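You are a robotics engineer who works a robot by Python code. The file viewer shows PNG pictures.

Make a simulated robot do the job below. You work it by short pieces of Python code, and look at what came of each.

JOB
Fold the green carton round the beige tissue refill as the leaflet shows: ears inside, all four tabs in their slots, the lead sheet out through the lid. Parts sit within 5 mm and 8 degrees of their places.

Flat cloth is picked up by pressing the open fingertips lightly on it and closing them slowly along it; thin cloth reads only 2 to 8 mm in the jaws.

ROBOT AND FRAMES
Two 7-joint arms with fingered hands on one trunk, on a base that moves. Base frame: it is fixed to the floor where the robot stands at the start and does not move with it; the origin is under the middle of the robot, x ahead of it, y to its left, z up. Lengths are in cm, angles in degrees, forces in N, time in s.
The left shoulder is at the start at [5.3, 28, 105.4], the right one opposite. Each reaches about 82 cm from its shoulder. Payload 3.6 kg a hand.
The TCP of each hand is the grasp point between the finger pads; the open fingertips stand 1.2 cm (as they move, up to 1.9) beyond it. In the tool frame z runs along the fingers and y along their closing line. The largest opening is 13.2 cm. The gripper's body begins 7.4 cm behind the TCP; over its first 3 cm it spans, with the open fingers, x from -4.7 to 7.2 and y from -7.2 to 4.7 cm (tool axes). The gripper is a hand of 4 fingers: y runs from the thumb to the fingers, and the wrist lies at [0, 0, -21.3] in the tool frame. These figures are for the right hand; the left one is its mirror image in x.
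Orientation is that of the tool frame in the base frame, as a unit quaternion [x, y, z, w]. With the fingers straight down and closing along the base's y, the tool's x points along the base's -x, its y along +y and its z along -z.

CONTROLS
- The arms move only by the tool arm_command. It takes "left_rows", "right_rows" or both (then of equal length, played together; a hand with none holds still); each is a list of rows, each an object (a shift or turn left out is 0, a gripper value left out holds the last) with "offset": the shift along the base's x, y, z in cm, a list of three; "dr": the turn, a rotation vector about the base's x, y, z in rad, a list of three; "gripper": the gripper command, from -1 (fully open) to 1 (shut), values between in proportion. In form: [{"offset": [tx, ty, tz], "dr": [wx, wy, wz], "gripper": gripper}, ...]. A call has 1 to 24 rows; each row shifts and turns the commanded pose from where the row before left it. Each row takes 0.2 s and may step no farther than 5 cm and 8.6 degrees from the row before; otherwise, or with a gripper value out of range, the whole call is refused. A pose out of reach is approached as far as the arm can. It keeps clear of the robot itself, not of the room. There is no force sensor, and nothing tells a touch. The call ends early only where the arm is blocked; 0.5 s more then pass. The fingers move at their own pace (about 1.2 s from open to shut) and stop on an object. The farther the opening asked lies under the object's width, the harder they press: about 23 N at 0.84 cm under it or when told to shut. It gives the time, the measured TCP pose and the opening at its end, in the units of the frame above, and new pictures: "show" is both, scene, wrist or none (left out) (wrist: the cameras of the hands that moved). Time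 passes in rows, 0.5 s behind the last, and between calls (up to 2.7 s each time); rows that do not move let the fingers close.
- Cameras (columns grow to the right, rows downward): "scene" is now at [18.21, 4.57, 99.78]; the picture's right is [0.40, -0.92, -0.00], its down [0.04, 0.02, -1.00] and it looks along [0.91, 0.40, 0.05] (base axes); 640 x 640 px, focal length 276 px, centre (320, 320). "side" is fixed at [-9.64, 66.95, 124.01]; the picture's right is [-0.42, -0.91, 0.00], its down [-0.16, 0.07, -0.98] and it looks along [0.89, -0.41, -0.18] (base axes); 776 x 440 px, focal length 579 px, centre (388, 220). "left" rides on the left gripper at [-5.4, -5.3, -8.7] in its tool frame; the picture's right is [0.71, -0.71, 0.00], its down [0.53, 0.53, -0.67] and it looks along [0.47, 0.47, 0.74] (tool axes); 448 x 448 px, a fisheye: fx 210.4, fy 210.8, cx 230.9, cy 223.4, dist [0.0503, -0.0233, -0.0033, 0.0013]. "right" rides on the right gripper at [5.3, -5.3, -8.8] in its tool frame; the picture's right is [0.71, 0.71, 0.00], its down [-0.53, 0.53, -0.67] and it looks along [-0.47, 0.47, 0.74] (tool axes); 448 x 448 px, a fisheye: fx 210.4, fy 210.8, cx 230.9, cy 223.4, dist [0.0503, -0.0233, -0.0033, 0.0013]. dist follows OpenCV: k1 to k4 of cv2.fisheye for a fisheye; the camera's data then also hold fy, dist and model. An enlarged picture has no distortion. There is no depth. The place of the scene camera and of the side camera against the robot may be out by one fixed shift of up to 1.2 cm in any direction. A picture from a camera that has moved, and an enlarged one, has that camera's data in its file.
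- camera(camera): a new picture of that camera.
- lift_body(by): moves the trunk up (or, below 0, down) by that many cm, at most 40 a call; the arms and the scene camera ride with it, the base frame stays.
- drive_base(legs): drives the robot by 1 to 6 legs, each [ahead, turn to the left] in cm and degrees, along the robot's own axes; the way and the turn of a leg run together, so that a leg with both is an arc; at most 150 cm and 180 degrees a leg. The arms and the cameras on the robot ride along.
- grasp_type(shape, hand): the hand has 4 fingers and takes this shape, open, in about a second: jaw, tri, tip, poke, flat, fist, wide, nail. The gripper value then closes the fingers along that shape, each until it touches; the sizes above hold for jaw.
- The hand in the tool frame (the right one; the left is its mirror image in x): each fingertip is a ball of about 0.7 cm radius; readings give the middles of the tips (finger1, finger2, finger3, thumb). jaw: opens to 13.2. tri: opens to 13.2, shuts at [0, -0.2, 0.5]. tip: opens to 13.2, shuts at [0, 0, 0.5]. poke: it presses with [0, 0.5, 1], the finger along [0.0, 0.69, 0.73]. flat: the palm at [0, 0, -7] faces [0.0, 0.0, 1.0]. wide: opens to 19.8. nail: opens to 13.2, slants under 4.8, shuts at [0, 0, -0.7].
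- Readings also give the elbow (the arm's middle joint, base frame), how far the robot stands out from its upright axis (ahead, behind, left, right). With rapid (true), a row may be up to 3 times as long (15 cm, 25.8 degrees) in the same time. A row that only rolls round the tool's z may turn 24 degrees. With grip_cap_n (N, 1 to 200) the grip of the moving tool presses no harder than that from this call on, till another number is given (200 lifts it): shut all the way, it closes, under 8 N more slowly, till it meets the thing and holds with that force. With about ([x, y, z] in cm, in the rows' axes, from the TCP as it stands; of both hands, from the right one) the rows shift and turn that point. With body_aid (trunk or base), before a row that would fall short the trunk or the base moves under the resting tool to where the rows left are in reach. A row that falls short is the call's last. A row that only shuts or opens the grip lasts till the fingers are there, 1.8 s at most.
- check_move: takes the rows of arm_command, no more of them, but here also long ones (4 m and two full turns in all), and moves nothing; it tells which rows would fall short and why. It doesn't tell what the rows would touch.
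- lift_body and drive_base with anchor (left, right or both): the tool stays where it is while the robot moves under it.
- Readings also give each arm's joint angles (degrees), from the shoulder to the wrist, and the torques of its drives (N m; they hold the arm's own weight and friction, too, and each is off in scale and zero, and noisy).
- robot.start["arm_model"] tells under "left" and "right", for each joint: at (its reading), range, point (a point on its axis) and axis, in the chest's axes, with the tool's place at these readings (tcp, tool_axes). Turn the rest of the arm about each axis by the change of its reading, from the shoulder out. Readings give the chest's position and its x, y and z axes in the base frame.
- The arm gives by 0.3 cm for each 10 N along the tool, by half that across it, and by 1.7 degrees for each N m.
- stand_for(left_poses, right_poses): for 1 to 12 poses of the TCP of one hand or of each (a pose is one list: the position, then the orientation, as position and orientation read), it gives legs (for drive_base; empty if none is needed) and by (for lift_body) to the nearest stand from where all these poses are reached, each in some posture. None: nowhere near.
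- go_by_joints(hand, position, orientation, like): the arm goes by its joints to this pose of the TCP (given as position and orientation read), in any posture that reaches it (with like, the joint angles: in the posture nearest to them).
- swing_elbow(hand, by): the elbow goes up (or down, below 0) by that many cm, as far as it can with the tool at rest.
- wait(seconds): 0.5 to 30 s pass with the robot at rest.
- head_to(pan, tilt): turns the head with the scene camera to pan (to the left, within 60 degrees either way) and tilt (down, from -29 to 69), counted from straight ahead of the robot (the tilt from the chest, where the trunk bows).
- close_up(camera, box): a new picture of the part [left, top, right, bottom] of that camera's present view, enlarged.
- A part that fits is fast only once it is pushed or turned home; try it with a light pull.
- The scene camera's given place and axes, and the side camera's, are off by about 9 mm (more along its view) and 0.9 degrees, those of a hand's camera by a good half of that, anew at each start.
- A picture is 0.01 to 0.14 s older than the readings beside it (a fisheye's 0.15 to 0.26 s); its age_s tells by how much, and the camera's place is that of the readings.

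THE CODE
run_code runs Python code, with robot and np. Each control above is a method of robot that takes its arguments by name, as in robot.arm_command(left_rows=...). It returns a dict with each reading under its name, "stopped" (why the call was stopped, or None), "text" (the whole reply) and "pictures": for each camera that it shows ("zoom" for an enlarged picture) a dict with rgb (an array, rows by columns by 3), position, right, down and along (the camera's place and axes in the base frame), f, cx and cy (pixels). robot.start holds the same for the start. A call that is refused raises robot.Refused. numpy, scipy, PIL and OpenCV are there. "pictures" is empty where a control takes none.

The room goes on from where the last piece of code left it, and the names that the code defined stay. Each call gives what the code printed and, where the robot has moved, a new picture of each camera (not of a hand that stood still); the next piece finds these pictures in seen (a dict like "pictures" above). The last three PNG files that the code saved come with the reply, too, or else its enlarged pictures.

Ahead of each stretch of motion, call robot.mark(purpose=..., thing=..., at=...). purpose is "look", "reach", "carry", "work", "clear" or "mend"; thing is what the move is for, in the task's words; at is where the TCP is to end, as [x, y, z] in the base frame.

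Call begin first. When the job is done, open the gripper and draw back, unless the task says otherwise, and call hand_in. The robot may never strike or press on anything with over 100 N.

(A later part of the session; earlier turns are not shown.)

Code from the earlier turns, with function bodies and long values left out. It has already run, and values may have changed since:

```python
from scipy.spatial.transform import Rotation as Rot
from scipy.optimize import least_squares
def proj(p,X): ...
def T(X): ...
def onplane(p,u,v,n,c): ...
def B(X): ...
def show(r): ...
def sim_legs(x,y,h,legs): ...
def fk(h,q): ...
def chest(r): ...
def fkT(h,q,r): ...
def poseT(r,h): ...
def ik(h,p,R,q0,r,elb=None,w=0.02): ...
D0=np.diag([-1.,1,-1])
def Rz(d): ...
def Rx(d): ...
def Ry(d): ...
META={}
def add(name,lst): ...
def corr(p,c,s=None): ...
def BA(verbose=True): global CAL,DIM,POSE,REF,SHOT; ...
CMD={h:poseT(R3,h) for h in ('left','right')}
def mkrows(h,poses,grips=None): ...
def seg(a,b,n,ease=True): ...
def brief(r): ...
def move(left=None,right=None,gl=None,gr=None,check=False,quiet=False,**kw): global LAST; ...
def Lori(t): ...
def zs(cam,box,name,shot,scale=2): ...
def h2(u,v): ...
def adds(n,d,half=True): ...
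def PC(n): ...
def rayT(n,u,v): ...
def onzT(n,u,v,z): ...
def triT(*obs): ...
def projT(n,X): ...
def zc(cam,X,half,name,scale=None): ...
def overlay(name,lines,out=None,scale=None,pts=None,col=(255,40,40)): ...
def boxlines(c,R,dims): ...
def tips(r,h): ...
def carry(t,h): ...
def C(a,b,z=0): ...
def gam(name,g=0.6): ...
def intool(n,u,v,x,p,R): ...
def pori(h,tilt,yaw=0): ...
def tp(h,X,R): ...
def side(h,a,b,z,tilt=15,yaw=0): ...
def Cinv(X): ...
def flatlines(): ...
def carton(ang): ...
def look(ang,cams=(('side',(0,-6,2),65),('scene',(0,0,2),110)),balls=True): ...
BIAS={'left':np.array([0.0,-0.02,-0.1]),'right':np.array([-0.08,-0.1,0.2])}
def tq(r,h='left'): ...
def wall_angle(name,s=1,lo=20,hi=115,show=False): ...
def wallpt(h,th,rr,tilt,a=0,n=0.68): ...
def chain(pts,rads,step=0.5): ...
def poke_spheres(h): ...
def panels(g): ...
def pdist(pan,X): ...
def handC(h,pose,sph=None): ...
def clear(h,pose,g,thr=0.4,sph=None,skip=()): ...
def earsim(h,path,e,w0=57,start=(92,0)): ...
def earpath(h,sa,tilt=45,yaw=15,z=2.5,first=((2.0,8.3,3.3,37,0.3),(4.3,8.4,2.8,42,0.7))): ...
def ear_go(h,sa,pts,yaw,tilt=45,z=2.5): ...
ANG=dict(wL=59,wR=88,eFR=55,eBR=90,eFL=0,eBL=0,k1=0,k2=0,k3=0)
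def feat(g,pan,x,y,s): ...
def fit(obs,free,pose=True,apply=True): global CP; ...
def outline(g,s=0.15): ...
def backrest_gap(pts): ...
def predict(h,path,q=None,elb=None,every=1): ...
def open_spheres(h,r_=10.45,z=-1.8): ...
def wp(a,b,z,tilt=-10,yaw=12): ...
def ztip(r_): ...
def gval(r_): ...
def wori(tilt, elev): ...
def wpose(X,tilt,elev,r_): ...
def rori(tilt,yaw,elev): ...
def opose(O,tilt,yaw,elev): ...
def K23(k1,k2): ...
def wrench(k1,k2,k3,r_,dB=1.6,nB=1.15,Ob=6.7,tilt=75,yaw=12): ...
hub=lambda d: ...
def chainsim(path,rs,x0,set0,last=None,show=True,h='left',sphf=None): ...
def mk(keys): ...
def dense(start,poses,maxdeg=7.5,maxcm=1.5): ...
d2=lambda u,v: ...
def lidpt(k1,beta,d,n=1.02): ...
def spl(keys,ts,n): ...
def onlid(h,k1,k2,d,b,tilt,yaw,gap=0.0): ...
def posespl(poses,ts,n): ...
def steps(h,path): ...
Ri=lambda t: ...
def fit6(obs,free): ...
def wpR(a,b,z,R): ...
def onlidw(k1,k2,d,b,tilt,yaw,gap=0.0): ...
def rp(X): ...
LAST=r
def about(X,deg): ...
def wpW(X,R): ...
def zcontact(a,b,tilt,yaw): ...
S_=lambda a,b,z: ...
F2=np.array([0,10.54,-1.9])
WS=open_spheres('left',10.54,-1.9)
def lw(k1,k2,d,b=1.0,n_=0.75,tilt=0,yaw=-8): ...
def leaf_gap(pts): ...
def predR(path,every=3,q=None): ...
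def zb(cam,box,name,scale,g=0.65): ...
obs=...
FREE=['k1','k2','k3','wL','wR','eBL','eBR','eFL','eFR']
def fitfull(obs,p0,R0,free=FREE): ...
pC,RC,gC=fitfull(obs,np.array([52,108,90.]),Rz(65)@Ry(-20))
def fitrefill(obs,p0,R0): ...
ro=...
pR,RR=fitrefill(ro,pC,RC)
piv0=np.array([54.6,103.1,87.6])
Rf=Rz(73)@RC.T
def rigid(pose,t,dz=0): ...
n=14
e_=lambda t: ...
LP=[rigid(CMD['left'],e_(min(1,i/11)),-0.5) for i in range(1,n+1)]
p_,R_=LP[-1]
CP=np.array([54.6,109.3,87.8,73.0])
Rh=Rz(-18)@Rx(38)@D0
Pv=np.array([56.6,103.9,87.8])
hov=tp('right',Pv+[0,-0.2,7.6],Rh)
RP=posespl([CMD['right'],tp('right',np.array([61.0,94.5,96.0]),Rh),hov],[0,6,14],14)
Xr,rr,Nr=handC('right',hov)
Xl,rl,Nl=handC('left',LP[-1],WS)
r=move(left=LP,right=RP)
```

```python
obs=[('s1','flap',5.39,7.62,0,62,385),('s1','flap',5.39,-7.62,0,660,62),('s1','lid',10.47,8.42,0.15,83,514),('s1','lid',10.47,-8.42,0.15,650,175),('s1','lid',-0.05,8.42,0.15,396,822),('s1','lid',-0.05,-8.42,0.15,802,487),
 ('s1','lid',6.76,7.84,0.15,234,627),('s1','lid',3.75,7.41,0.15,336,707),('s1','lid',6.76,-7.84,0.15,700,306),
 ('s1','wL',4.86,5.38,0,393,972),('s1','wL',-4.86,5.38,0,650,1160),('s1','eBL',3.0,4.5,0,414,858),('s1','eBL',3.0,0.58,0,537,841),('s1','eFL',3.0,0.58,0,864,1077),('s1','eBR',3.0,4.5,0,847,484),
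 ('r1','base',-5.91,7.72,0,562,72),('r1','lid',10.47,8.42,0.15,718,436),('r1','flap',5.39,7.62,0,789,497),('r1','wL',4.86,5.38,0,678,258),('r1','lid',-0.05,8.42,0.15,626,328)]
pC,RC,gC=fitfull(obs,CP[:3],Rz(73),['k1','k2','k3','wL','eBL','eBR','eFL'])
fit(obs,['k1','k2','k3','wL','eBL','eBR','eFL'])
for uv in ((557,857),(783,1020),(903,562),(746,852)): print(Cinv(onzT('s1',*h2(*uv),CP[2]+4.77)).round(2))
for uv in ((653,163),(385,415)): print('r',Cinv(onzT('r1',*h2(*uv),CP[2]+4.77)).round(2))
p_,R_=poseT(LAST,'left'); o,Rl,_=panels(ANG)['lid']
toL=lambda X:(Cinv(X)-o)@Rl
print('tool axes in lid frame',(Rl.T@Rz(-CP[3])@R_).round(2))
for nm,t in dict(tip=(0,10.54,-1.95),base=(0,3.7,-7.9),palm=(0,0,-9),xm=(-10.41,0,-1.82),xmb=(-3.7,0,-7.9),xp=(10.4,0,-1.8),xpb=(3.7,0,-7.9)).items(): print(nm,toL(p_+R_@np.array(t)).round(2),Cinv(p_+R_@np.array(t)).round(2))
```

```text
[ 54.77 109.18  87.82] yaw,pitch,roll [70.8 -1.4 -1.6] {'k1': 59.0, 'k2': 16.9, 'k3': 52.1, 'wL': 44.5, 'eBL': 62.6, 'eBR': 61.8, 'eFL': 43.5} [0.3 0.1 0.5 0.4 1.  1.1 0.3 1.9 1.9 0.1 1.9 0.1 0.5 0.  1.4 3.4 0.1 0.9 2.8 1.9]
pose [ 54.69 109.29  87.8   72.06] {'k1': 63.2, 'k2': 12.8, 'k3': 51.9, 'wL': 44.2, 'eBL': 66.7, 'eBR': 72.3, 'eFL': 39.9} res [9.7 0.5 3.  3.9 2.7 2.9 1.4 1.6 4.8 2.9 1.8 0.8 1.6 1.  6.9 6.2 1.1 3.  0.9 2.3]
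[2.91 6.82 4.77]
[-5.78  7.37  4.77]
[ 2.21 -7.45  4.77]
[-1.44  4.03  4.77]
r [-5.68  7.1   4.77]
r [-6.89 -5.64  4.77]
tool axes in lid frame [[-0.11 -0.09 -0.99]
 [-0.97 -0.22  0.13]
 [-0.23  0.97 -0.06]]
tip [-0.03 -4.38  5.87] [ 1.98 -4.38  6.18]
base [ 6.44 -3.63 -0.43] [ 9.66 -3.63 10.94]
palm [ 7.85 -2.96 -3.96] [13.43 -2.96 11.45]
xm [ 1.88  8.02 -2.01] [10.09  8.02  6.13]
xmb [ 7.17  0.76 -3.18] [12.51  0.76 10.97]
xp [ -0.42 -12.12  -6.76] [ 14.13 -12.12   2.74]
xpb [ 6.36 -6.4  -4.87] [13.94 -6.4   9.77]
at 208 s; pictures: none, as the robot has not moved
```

```python
CP=np.array([54.77,109.2,87.8,71.3]); ANG.update(k1=61,k2=15.5,k3=52,wL=44,wR=43,eBL=63,eBR=63,eFL=46,eFR=46.5)
th_=np.linspace(0,2*np.pi,120,endpoint=False); ELL=np.c_[5.2+2.07*np.cos(th_),5.25*np.sin(th_)]
def lid_dist(g,X):
    pan=panels(g)['lid']; o,R,_=pan; L=(X-o)@R; d=pdist(pan,X)
    ins=((L[:,0]-5.2)/2.07)**2+(L[:,1]/5.25)**2<1
    if ins.any():
        dr=np.linalg.norm(L[ins,None,:2]-ELL[None],axis=2).min(1); d=d.copy(); d[ins]=np.hypot(dr,np.maximum(np.abs(L[ins,2])-0.15,0))
    return d,L
S0,N0=open_spheres('left',10.5,-1.9)
ext=[[3.0*cx,3.0*cy,-9.3,1.1] for cx,cy in ((0,1),(1,0),(-1,0),(0,-1))]+[[2*cx,2*cy,-9.3,1.1] for cx,cy in ((1,1),(1,-1),(-1,1),(-1,-1))]
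SW=np.r_[S0,ext]; NW=np.r_[N0,['palm']*8]; SW[np.where(N0=='palm')[0][0]]=[0,0,-11.5,3.7]
def st(pose,g):
    X,rad,N=handC('left',pose,(SW,NW)); d,L=lid_dist(g,X); d=d-rad; df=pdist(panels(g)['flap'],X)-rad
    ref=np.linalg.norm(np.maximum(np.abs(X-[-1.75,0,2.4])-[4.35,6.95,2.4],0),axis=1)-rad
    return d,L,df,ref,X,rad
def chain_of(phi): 
    k2=9+(phi-56)*0.32; return {'k1':phi-k2,'k2':k2,'k3':52}
d,L,df,ref,X,rad=st(CMD['left'],ANG); print({n_:round(float(d[NW==n_].min()),2) for n_ in set(NW)})
def solve_exit(prev,tipz,phi_pref):
    def un(x): return (prev[0]+x[:3],Rot.from_rotvec(np.radians(x[3:6])).as_matrix()@prev[1]),chain_of(x[6])
    def f(x):
        pose,g=un(x); d,L,df,ref,X,rad=st(pose,g); f2=NW=='f2'; sup=(NW=='fx-')|(NW=='palm')
        o,R,_=panels(g)['lid']; tip=(Cinv(pose[0]+BIAS['left']+pose[1]@F2)-o)@R
        return np.r_[10*(tip[2]-tipz),3*np.minimum(d[f2]-0.75,0),10*np.minimum(d[~f2],0),10*d[sup].min()*(x[6]>57),5*np.minimum(df-0.5,0),5*np.minimum(ref-0.5,0),
                     5*np.minimum(X[:,2]-rad+0.2,0),0.15*x[:3],0.06*x[3:6],0.15*(x[6]-phi_pref)]
    s=least_squares(f,np.r_[np.zeros(6),phi_pref],diff_step=None,x_scale=[1,1,1,5,5,5,5]); pose,g=un(s.x); d,L,df,ref,X,rad=st(pose,g); o,R,_=panels(g)['lid']
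    print(tipz,'phi',round(s.x[6]),'tip(lid)',((Cinv(pose[0]+BIAS['left']+pose[1]@F2)-o)@R).round(1),{n_:round(float(d[NW==n_].min()),2) for n_ in ('f2','fx-','palm')},'low',round(float((X[:,2]-rad).min()),1),'TCP',pose[0].round(1),'ZYX',Rot.from_matrix(pose[1]@pori('left',0,-CP[3]).T).as_euler('ZYX',degrees=True).round(0))
    return pose,g
prev=CMD['left']; EX=[]
for tz,ph in ((5.5,75),(4.6,74),(3.6,73),(2.6,72),(1.6,72),(0.6,72),(-0.4,72),(-1.2,72)):
    prev,g=solve_exit(prev,tz,ph); EX.append((prev,g))
predict('left',[e[0] for e in EX],every=2)
```

```text
{np.str_('fx+'): 3.73, np.str_('f2'): -0.57, np.str_('palm'): -0.5, np.str_('cam'): 5.5, np.str_('fx-'): 0.47, np.str_('th'): 6.41}
5.5 phi 75 tip(lid) [-0.2 -2.8  5.5] {'f2': 0.67, 'fx-': 0.76, 'palm': 0.04} low 0.3 TCP [ 58.1 120.8  89.3] ZYX [  1.  -1. -14.]
4.6 phi 75 tip(lid) [ 1.3 -4.   4.6] {'f2': 0.7, 'fx-': 0.0, 'palm': 1.02} low -0.2 TCP [ 58.3 121.   89.6] ZYX [  9.   0. -18.]
3.6 phi 75 tip(lid) [ 2.2 -4.2  3.6] {'f2': 0.68, 'fx-': 0.0, 'palm': 1.61} low -0.2 TCP [ 58.  121.8  90. ] ZYX [ 14.   1. -20.]
2.6 phi 75 tip(lid) [ 3.  -4.   2.6] {'f2': 0.66, 'fx-': 0.0, 'palm': 1.82} low -0.2 TCP [ 57.1 122.4  90.3] ZYX [ 22.   2. -22.]
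1.6 phi 78 tip(lid) [ 4.2 -3.8  1.6] {'f2': 0.62, 'fx-': 0.01, 'palm': 2.07} low -0.2 TCP [ 56.4 122.5  90.7] ZYX [ 30.   0. -24.]
0.6 phi 79 tip(lid) [ 4.8 -3.5  0.6] {'f2': 0.51, 'fx-': 0.02, 'palm': 1.68} low -0.2 TCP [ 56.7 123.5  91. ] ZYX [ 37. -12. -26.]
-0.4 phi 73 tip(lid) [ 5.  -3.3 -0.4] {'f2': 0.67, 'fx-': 0.0, 'palm': 0.34} low -0.2 TCP [ 56.3 125.1  90.9] ZYX [ 45. -17. -26.]
-1.2 phi 72 tip(lid) [ 5.2 -3.6 -1.2] {'f2': 0.75, 'fx-': 0.0, 'palm': 0.76} low -0.2 TCP [ 56.7 125.9  90.8] ZYX [ 46. -16. -25.]
0 [  73.   55. -119.   95.  -87.   26.  139.] elbow [ 46.4  139.21 132.95] err 0.0 gap 19.2
2 [  69.   60. -115.   96.  -80.   22.  140.] elbow [ 44.09 141.74 132.76] err 0.0 gap 19.0
4 [  54.   69.  -98.  105. -109.   24.  172.] elbow [ 38.47 145.78 130.37] err 0.0 gap 16.9
6 [  -1.   50.  -30.  115. -152.   57.  172.] elbow [ 21.77 143.02 114.09] err 0.0 gap 0.0
7 [  -0.   50.  -30.  114. -151.   57.  172.] elbow [ 22.07 143.18 114.29] err 0.0 gap 0.0
at 208 s; pictures: none, as the robot has not moved
```

```python
fd=np.array([0,10.5-3.7,-1.9+7.9]); fd/=np.linalg.norm(fd); SL=np.degrees(np.arctan2(fd[2],fd[1])); print(SL)
def inhole(x,y,s,sig,phi,yaw=-10):
    g=chain_of(phi); o,R,_=panels(g)['lid']; Rh_=pori('left',SL-sig,yaw-CP[3]); Xc=C(*(o+R@[x,y,0]))
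    return (Xc+s*(Rh_@fd)-Rh_@np.array([0,10.5,-1.9])-BIAS['left'],Rh_),g
EK=[(5.4,-1.8,8.3,31.5,72),(5.2,-0.6,8.1,29.5,64),(5.2,-0.3,7.3,27.5,59),(5.2,-0.3,6,25.5,56.5),(5.2,-0.3,4,23.5,56),(5.2,-0.3,1.5,22.5,56),(5.2,-0.3,-2.5,22.5,56)]
EP=[]
for k in EK:
    pose,g=inhole(*k); EP.append(pose); d,L,df,ref,X,rad=st(pose,g); i=np.argmin(X[:,2]-rad)
    print(k,{n_:round(float(d[NW==n_].min()),2) for n_ in ('f2','fx-','palm')},'flap',df.min().round(1),'refill',ref.min().round(1),'low',(X[i,2]-rad[i]).round(2),C(*X[i]).round(1),'TCP',pose[0].round(1))
predict('left',EP,every=2)
print(CMD['left'][0],'tray left',onzT('s1',*h2(860,222),87.3))
Xr,rr,Nr=handC('right',tp('right',Pv+[0,-0.2,5.8],Rh)); Xl,rl,Nl=handC('left',CMD['left'],WS); print('hands gap',(np.linalg.norm(Xr[:,None]-Xl[None],axis=2)-rr[:,None]-rl[None]).min(), Xr[Nr=='thumb'][-1], (Xr[:,2]-rr).min())
```

```text
41.423665625002656
(5.4, -1.8, 8.3, 31.5, 72) {'f2': 0.46, 'fx-': 2.44, 'palm': -0.27} flap -0.2 refill -0.1 low 1.07 [ 62.  131.4  89.7] TCP [ 60.2 121.   89.3]
(5.2, -0.6, 8.1, 29.5, 64) {'f2': 0.35, 'fx-': 2.69, 'palm': -0.64} flap -0.6 refill 0.4 low -0.06 [ 61.2 132.7  88.6] TCP [ 59.4 122.3  88.6]
(5.2, -0.3, 7.3, 27.5, 59) {'f2': 0.2, 'fx-': 3.03, 'palm': -0.42} flap -0.4 refill 1.7 low -0.59 [ 61.2 133.8  88.1] TCP [ 59.4 123.4  88.4]
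(5.2, -0.3, 6, 25.5, 56.5) {'f2': 0.17, 'fx-': 3.68, 'palm': 0.53} flap 0.6 refill 3.2 low -0.74 [ 61.4 134.9  87.9] TCP [ 59.6 124.6  88.6]
(5.2, -0.3, 4, 23.5, 56) {'f2': 0.18, 'fx-': 4.84, 'palm': 1.75} flap 1.8 refill 5.2 low -0.51 [ 61.7 136.5  88.1] TCP [ 59.9 126.2  89.3]
(5.2, -0.3, 1.5, 22.5, 56) {'f2': 0.15, 'fx-': 6.42, 'palm': 3.85} flap 2.0 refill 7.6 low 0.16 [ 62.1 138.7  88.8] TCP [ 60.3 128.3  90.1]
(5.2, -0.3, -2.5, 22.5, 56) {'f2': 0.25, 'fx-': 8.97, 'palm': 7.59} flap 1.9 refill 11.6 low 1.7 [ 62.7 142.3  90.3] TCP [ 61.  132.   91.6]
0 [  74.   51. -118.   89.  -80.   33.  123.] elbow [ 47.72 137.4  132.71] err 0.0 gap 19.2
2 [  68.   55. -113.   86.  -74.   33.  110.] elbow [ 45.61 139.8  131.31] err 0.0 gap 18.5
4 [  64.   59. -106.   82.  -65.   38.   96.] elbow [ 43.55 141.82 130.65] err 0.0 gap 18.0
6 [  62.   65. -101.   77.  -58.   46.   83.] elbow [ 41.54 143.8  131.48] err 0.0 gap 18.1
[ 60.22 119.91  90.45] tray left [ 92.11 123.63  87.3 ]
hands gap 5.041621057422368 [-4.91 -3.5   5.68] 4.828342417690829
at 208 s; pictures: none, as the robot has not moved
```

```python
cur=CMD['left']
LP=posespl([cur,cur]+EP[:4],[0,6,10,13,16,19],19)
RP=posespl([CMD['right'],tp('right',Pv+[0,-0.15,6.3],Rh),tp('right',Pv+[0,-0.15,5.0],Rh),tp('right',Pv+[0,-0.15,5.0],Rh)],[0,2,6,19],19)
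print(steps('left',LP))
robot.mark(purpose='mend',thing='left finger out of the hole in the lid',at=[float(x) for x in B(LP[-1][0])])
r=move(left=LP,right=RP)
print([np.round(t,2) for t in tips(r,'left')],np.round(tips(r,'right')[3],2))
g=dict(ANG); g.update(chain_of(56.5)); g.update(eBL=50,eBR=50)
zb('scene',[75,150,335,410],'s1',2); overlay('s1',outline(g),out='o1',scale=2)
zb('left',[0,100,260,360],'l1',2)
```

```text
[0.7 3.3]
t 212.1 stopped None chest z 135.12
left [ 59.57 124.45  88.66] err [-0.07 -0.13  0.01] [ 0.25 -0.04 -0.27] w 19.68 elbow [ 44.78 140.99 131.36] j [67.0, 57.1, -110.8, 85.3, -69.4, 34.7, 103.8]
right [ 56.48 103.58  93.63] err [0.05 0.07 0.7 ] [ 0.47 -0.14 -0.02] w 0.0 elbow [ 54.07  71.37 131.39] j [86.8, 7.9, -120.4, 87.8, 18.2, -20.2, 89.1]
[array([ 49.43, 126.86,  90.39]), array([ 57.88, 114.97,  93.39]), array([ 69.86, 123.06,  90.37]), array([ 61.48, 134.91,  87.61])] [ 56.6  103.98  93.31]
at 212 s; pictures: scene, right, left, side, s1.png, o1.png, l1.png
```

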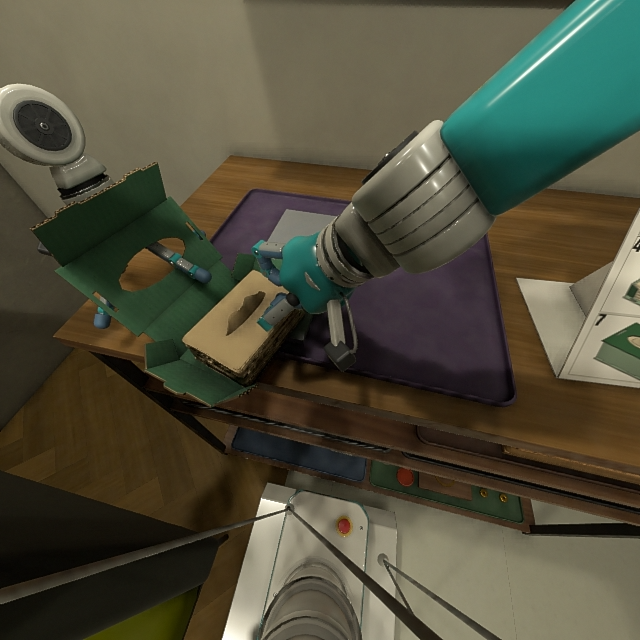

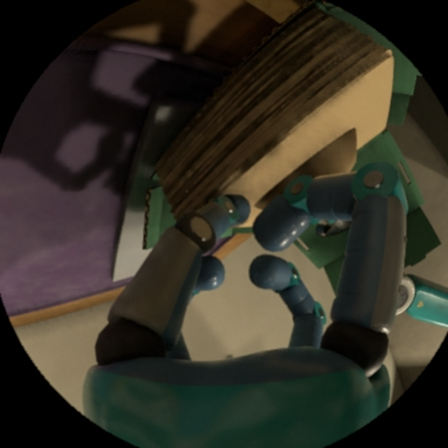

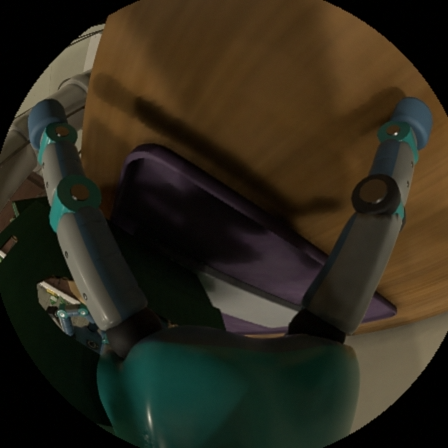

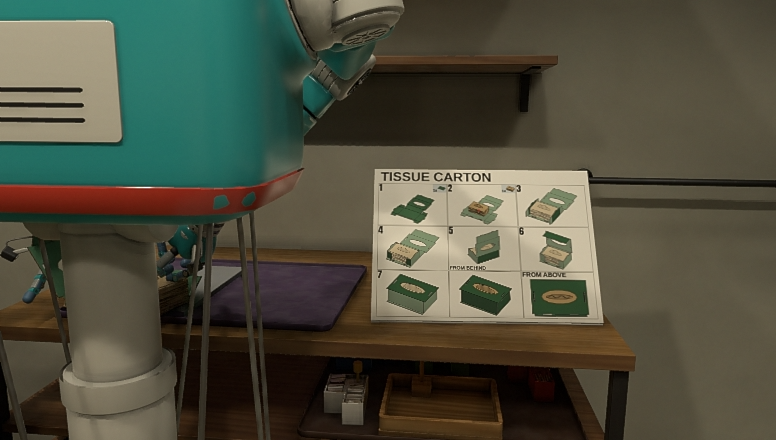

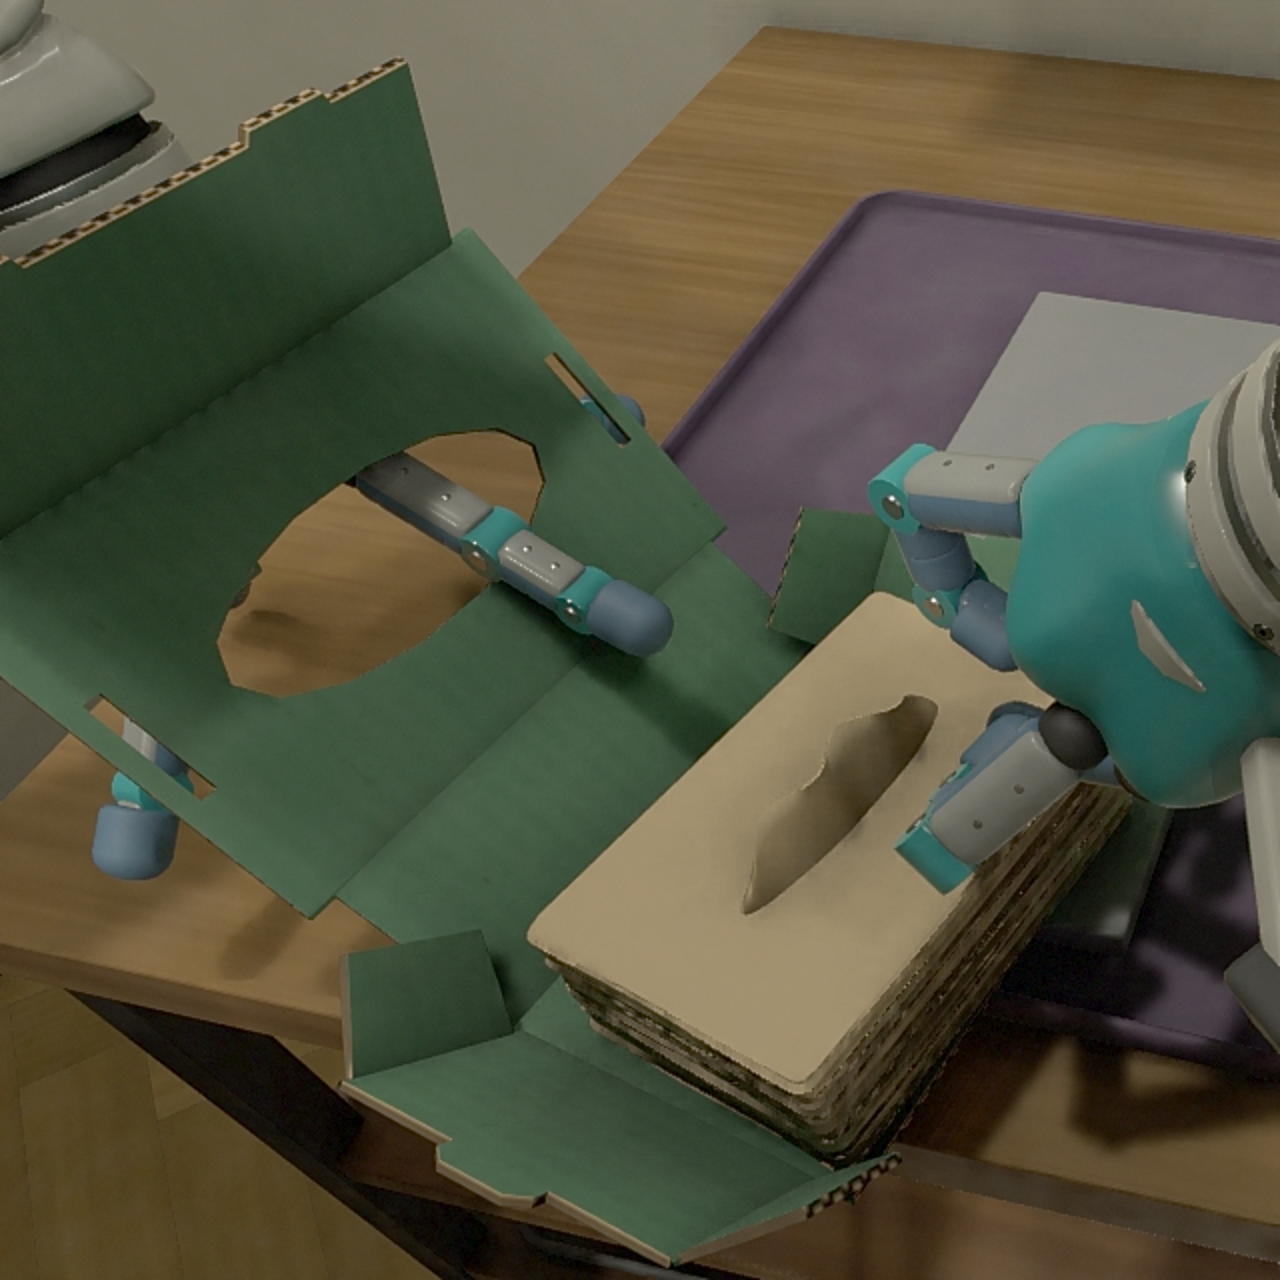

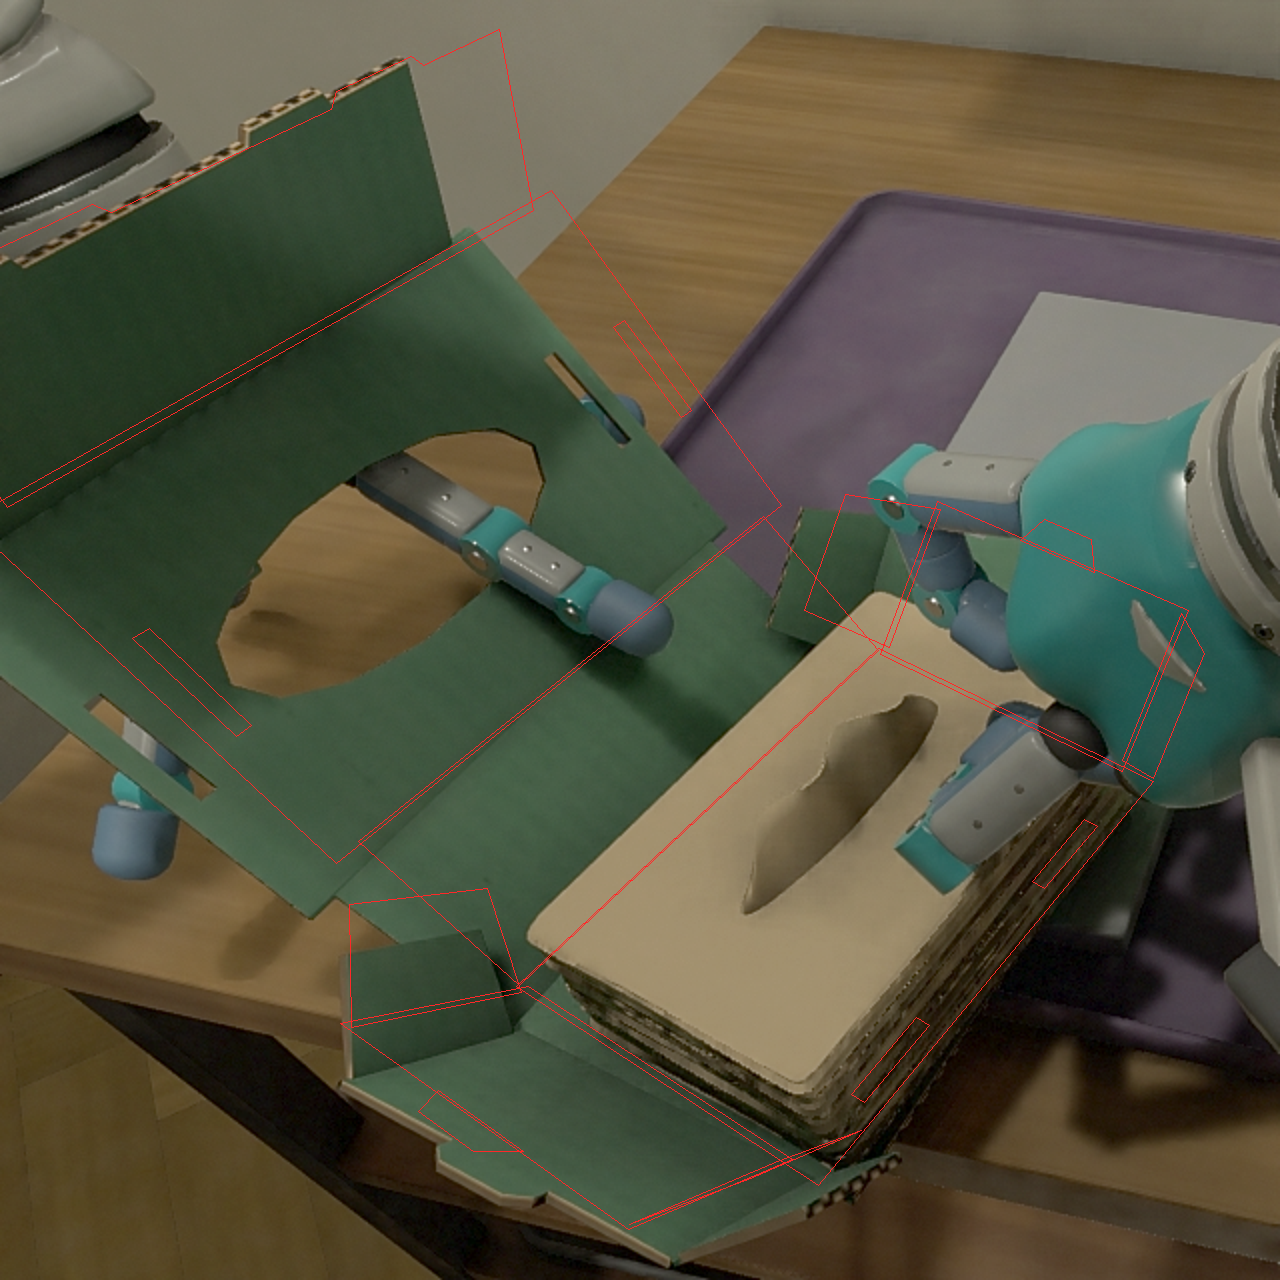

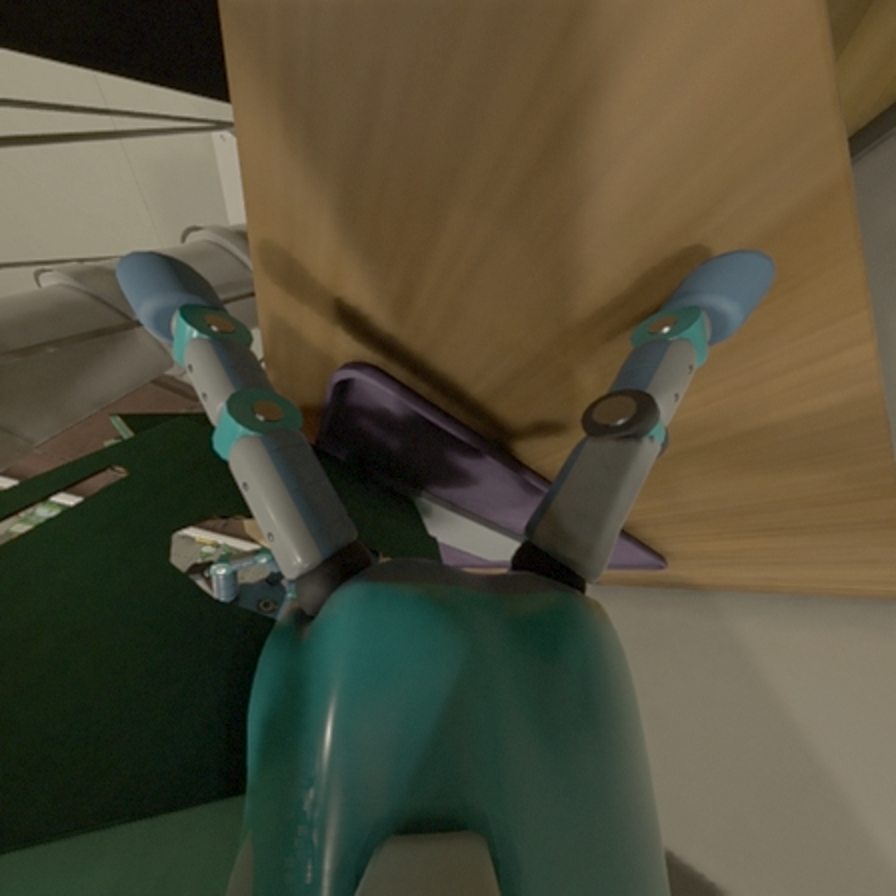

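```python
ANG.update(chain_of(56)); ANG.update(eBL=50,eBR=50); CP=np.array([54.2,109.0,87.8,78.0])
zc('right',C(2,5,4),170,'r1'); gam('r1',0.6)
obs=[('s1','flap',5.39,-7.62,0,405,60),('s1','flap',5.39,2.7,0,20,266),('s1','lid',10.47,-8.42,0.15,470,228),('s1','lid',-0.05,8.42,0.15,311,917),('s1','lid',-0.05,-8.42,0.15,728,527),
 ('s1','lid',6.76,7.84,0.15,83,703),('s1','lid',3.75,7.41,0.15,218,787),('s1','lid',6.76,-7.84,0.15,555,351),('s1','lid',3.75,-7.41,0.15,622,446),
 ('s1','wL',4.86,5.38,0,342,1083),('s1','wL',-4.86,5.38,0,668,1261),('s1','eBL',3.0,4.5,0,345,954),('s1','eBL',3.0,0.58,0.15,482,930),('s1','eFL',3.0,0.58,0,901,1156),('s1','eBR',3.0,4.5,0,803,507),('s1','eBR',3.0,0.58,0,769,626)]
pC,RC,gC=fitfull(obs,CP[:3],Rz(78),['k1','k2','wL','wR','eBL','eBR','eFL'])
fit(obs,['k1','k2','wL','wR','eBL','eBR','eFL'])
for uv in ((525,935),(809,1091),(878,590),(745,913)): print(Cinv(onzT('s1',*h2(*uv),CP[2]+4.77)).round(2))
d,L,df,ref,X,rad=st(CMD['left'],ANG); print({str(n_):round(float(d[NW==n_].min()),2) for n_ in set(NW)})
Lf=L[NW=='f2']; i=np.argsort(np.abs(Lf[:,2]))[0]; print('crossing',Lf[i],'tip',Lf[-1],'pivot',Cinv(tips(LAST,'right')[3]))
overlay('r1',outline(ANG),out='o2',scale=2); overlay('s1',outline(ANG),out='o1',scale=2)
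```

```text
[ 54.21 109.2   87.9 ] yaw,pitch,roll [77.1  0.3 -0.1] {'k1': 43.1, 'k2': 11.6, 'wL': 44.7, 'wR': 42.4, 'eBL': 55.8, 'eBR': 55.2, 'eFL': 39.4} [1.4 1.8 0.5 1.9 0.8 1.7 2.  0.5 0.5 0.8 0.8 0.6 1.  0.8 0.2 0.2]
pose [ 54.24 109.27  87.8   77.11] {'k1': 43.7, 'k2': 10.7, 'wL': 44.8, 'wR': 41.7, 'eBL': 55.9, 'eBR': 55.1, 'eFL': 39.6} res [1.4 2.  0.3 1.8 0.7 1.5 2.  0.5 0.5 0.7 1.1 0.4 0.8 1.2 0.3 0.5]
[2.99 6.77 4.77]
[-5.71  7.18  4.77]
[ 2.2  -7.16  4.77]
[-1.43  3.92  4.77]
{'fx+': 3.65, 'f2': -0.47, 'palm': -0.15, 'cam': 6.85, 'fx-': 3.35, 'th': 6.98}
crossing [ 6.14 -1.98  0.11] tip [ 0.16 -2.3   3.58] pivot [-4.63 -3.48  5.51]
at 212 s; pictures: r1.png, o2.png, o1.png
```

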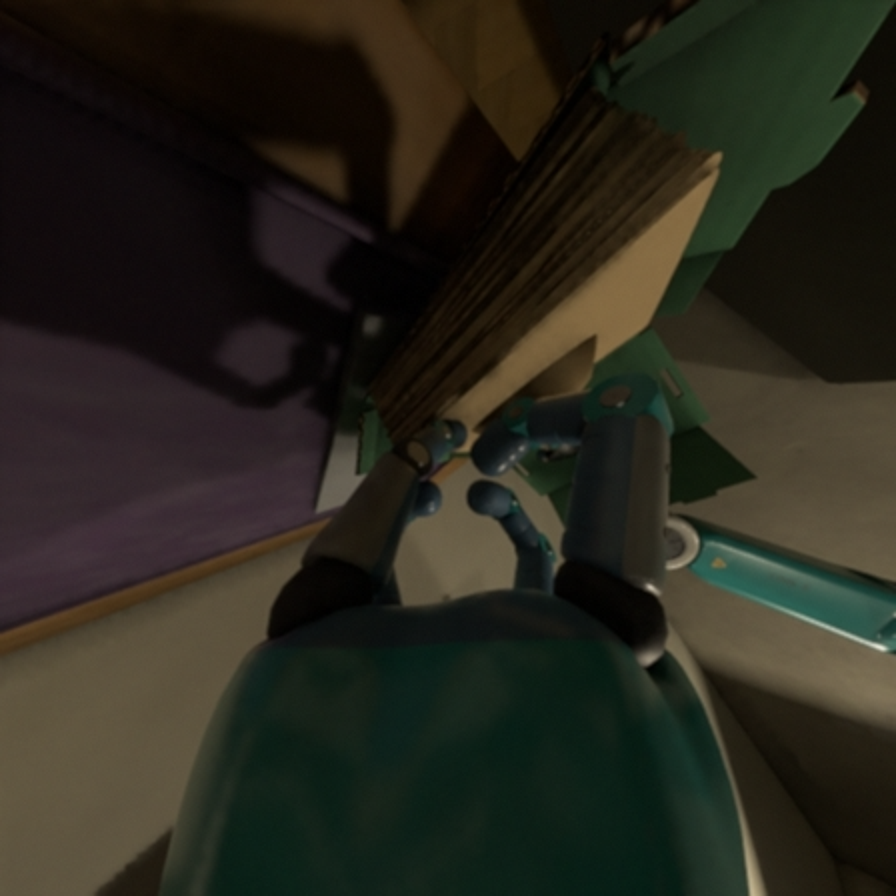

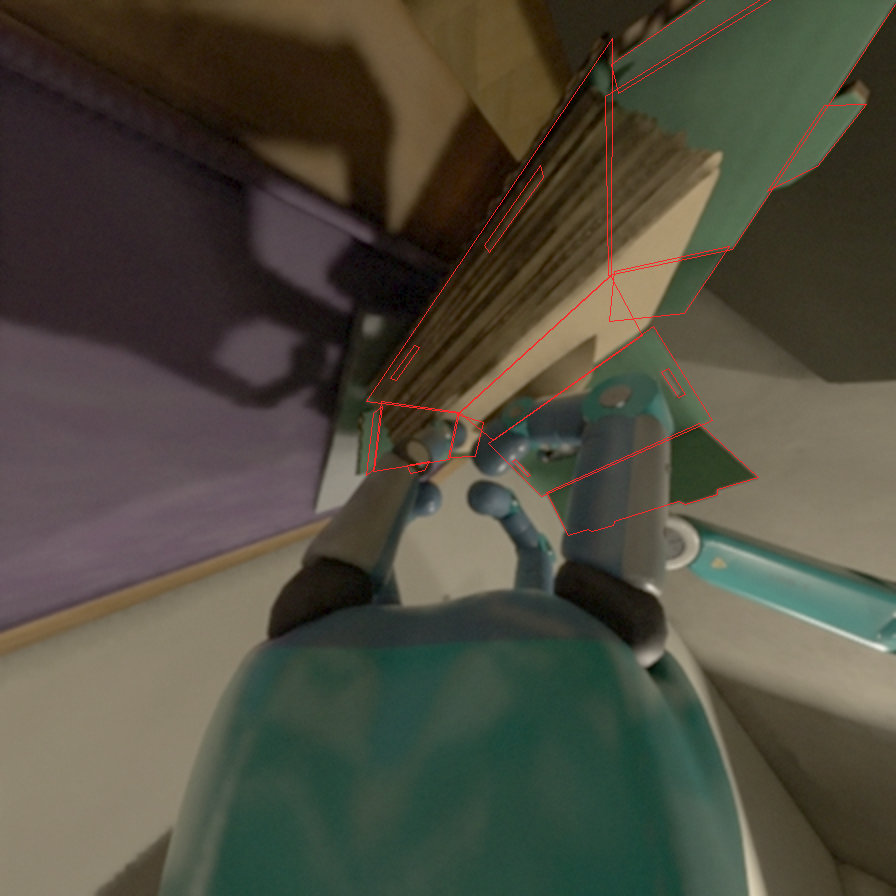

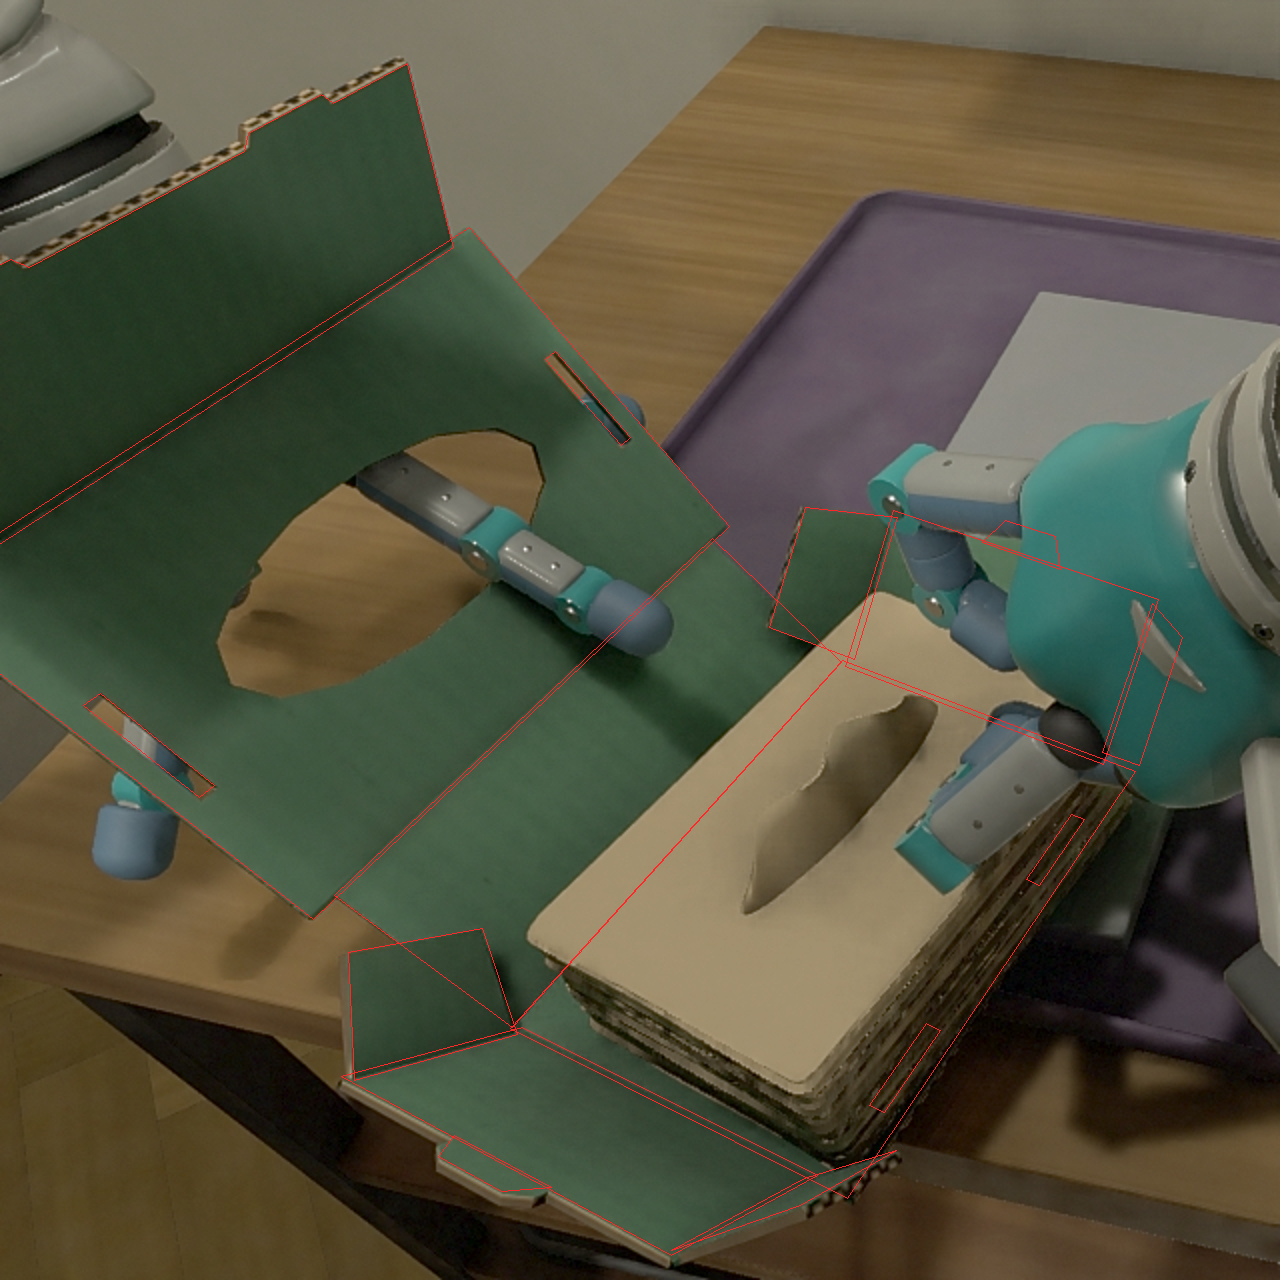

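```python
def chain_of(phi): return {'k1':phi-11,'k2':11,'k3':52}
EK=[(5.5,-1.9,6.2,25.5,54),(5.3,-1.8,4.3,23,54),(5.25,-1.6,1.8,21,54),(5.25,-1.4,-1.0,20.5,54),(5.2,-1.2,-3.2,21,54)]
EP=[]
for k in EK:
    pose,g=inhole(*k); EP.append(pose); d,L,df,ref,X,rad=st(pose,g); i=np.argmin(X[:,2]-rad)
    print(k,{n_:round(float(d[NW==n_].min()),2) for n_ in ('f2','fx-','palm')},'low',(X[i,2]-rad[i]).round(2),C(*X[i]).round(1),'TCP',pose[0].round(1))
LP=posespl([CMD['left']]+EP,[0,2.5,5.5,9,12.5,15],15); print(steps('left',LP)); predict('left',LP,every=14)
robot.mark(purpose='mend',thing='left finger out of the hole in the lid',at=[float(x) for x in B(LP[-1][0])])
r=move(left=LP)
print([np.round(t,2) for t in tips(r,'left')],np.round(tips(r,'right')[3],2))
zb('scene',[45,150,335,440],'s1',2); overlay('s1',outline(ANG),out='o1',scale=2)
```

```text
(5.5, -1.9, 6.2, 25.5, 54) {'f2': -0.11, 'fx-': 3.79, 'palm': 0.29} low -1.01 [ 61.4 135.5  87.6] TCP [ 59.6 125.1  88.4]
(5.3, -1.8, 4.3, 23, 54) {'f2': 0.02, 'fx-': 4.92, 'palm': 1.49} low -1.06 [ 61.5 136.7  87.6] TCP [ 59.8 126.4  88.8]
(5.25, -1.6, 1.8, 21, 54) {'f2': 0.06, 'fx-': 6.67, 'palm': 3.65} low -0.76 [ 61.7 138.8  87.9] TCP [ 59.9 128.5  89.5]
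(5.25, -1.4, -1.0, 20.5, 54) {'f2': -0.09, 'fx-': 8.71, 'palm': 6.3} low 0.06 [ 61.9 141.3  88.7] TCP [ 60.2 131.1  90.4]
(5.2, -1.2, -3.2, 21, 54) {'f2': 0.63, 'fx-': 10.22, 'palm': 8.35} low 0.99 [ 62.1 143.4  89.6] TCP [ 60.3 133.1  91.2]
[0.9 1.1]
0 [  66.   57. -110.   84.  -69.   35.  102.] elbow [ 44.67 140.77 130.78] err 0.0 gap 18.2
14 [  59.   65. -100.   75.  -55.   47.   79.] elbow [ 40.83 144.31 130.92] err 0.0 gap 17.7
t 215.6 stopped None chest z 135.12
left [ 60.32 132.99  91.25] err [-0.02 -0.16  0.03] [ 0.03  0.11 -0.32] w 19.64 elbow [ 40.97 144.2  130.97] j [59.8, 65.7, -100.0, 75.9, -55.8, 46.5, 79.2]
right [ 56.53 103.65  93.79] err [0.1  0.15 0.86] [ 0.58 -0.13 -0.01] w 0.0 elbow [ 54.07  71.37 131.39] j [86.9, 7.9, -120.3, 87.8, 18.1, -20.2, 89.1]
[array([ 50.21, 135.55,  92.95]), array([ 58.7 , 124.09,  96.24]), array([ 70.64, 131.72,  92.89]), array([ 62.22, 143.33,  89.32])] [ 56.69 103.94  93.45]
at 216 s; pictures: scene, left, side, s1.png, o1.png
```

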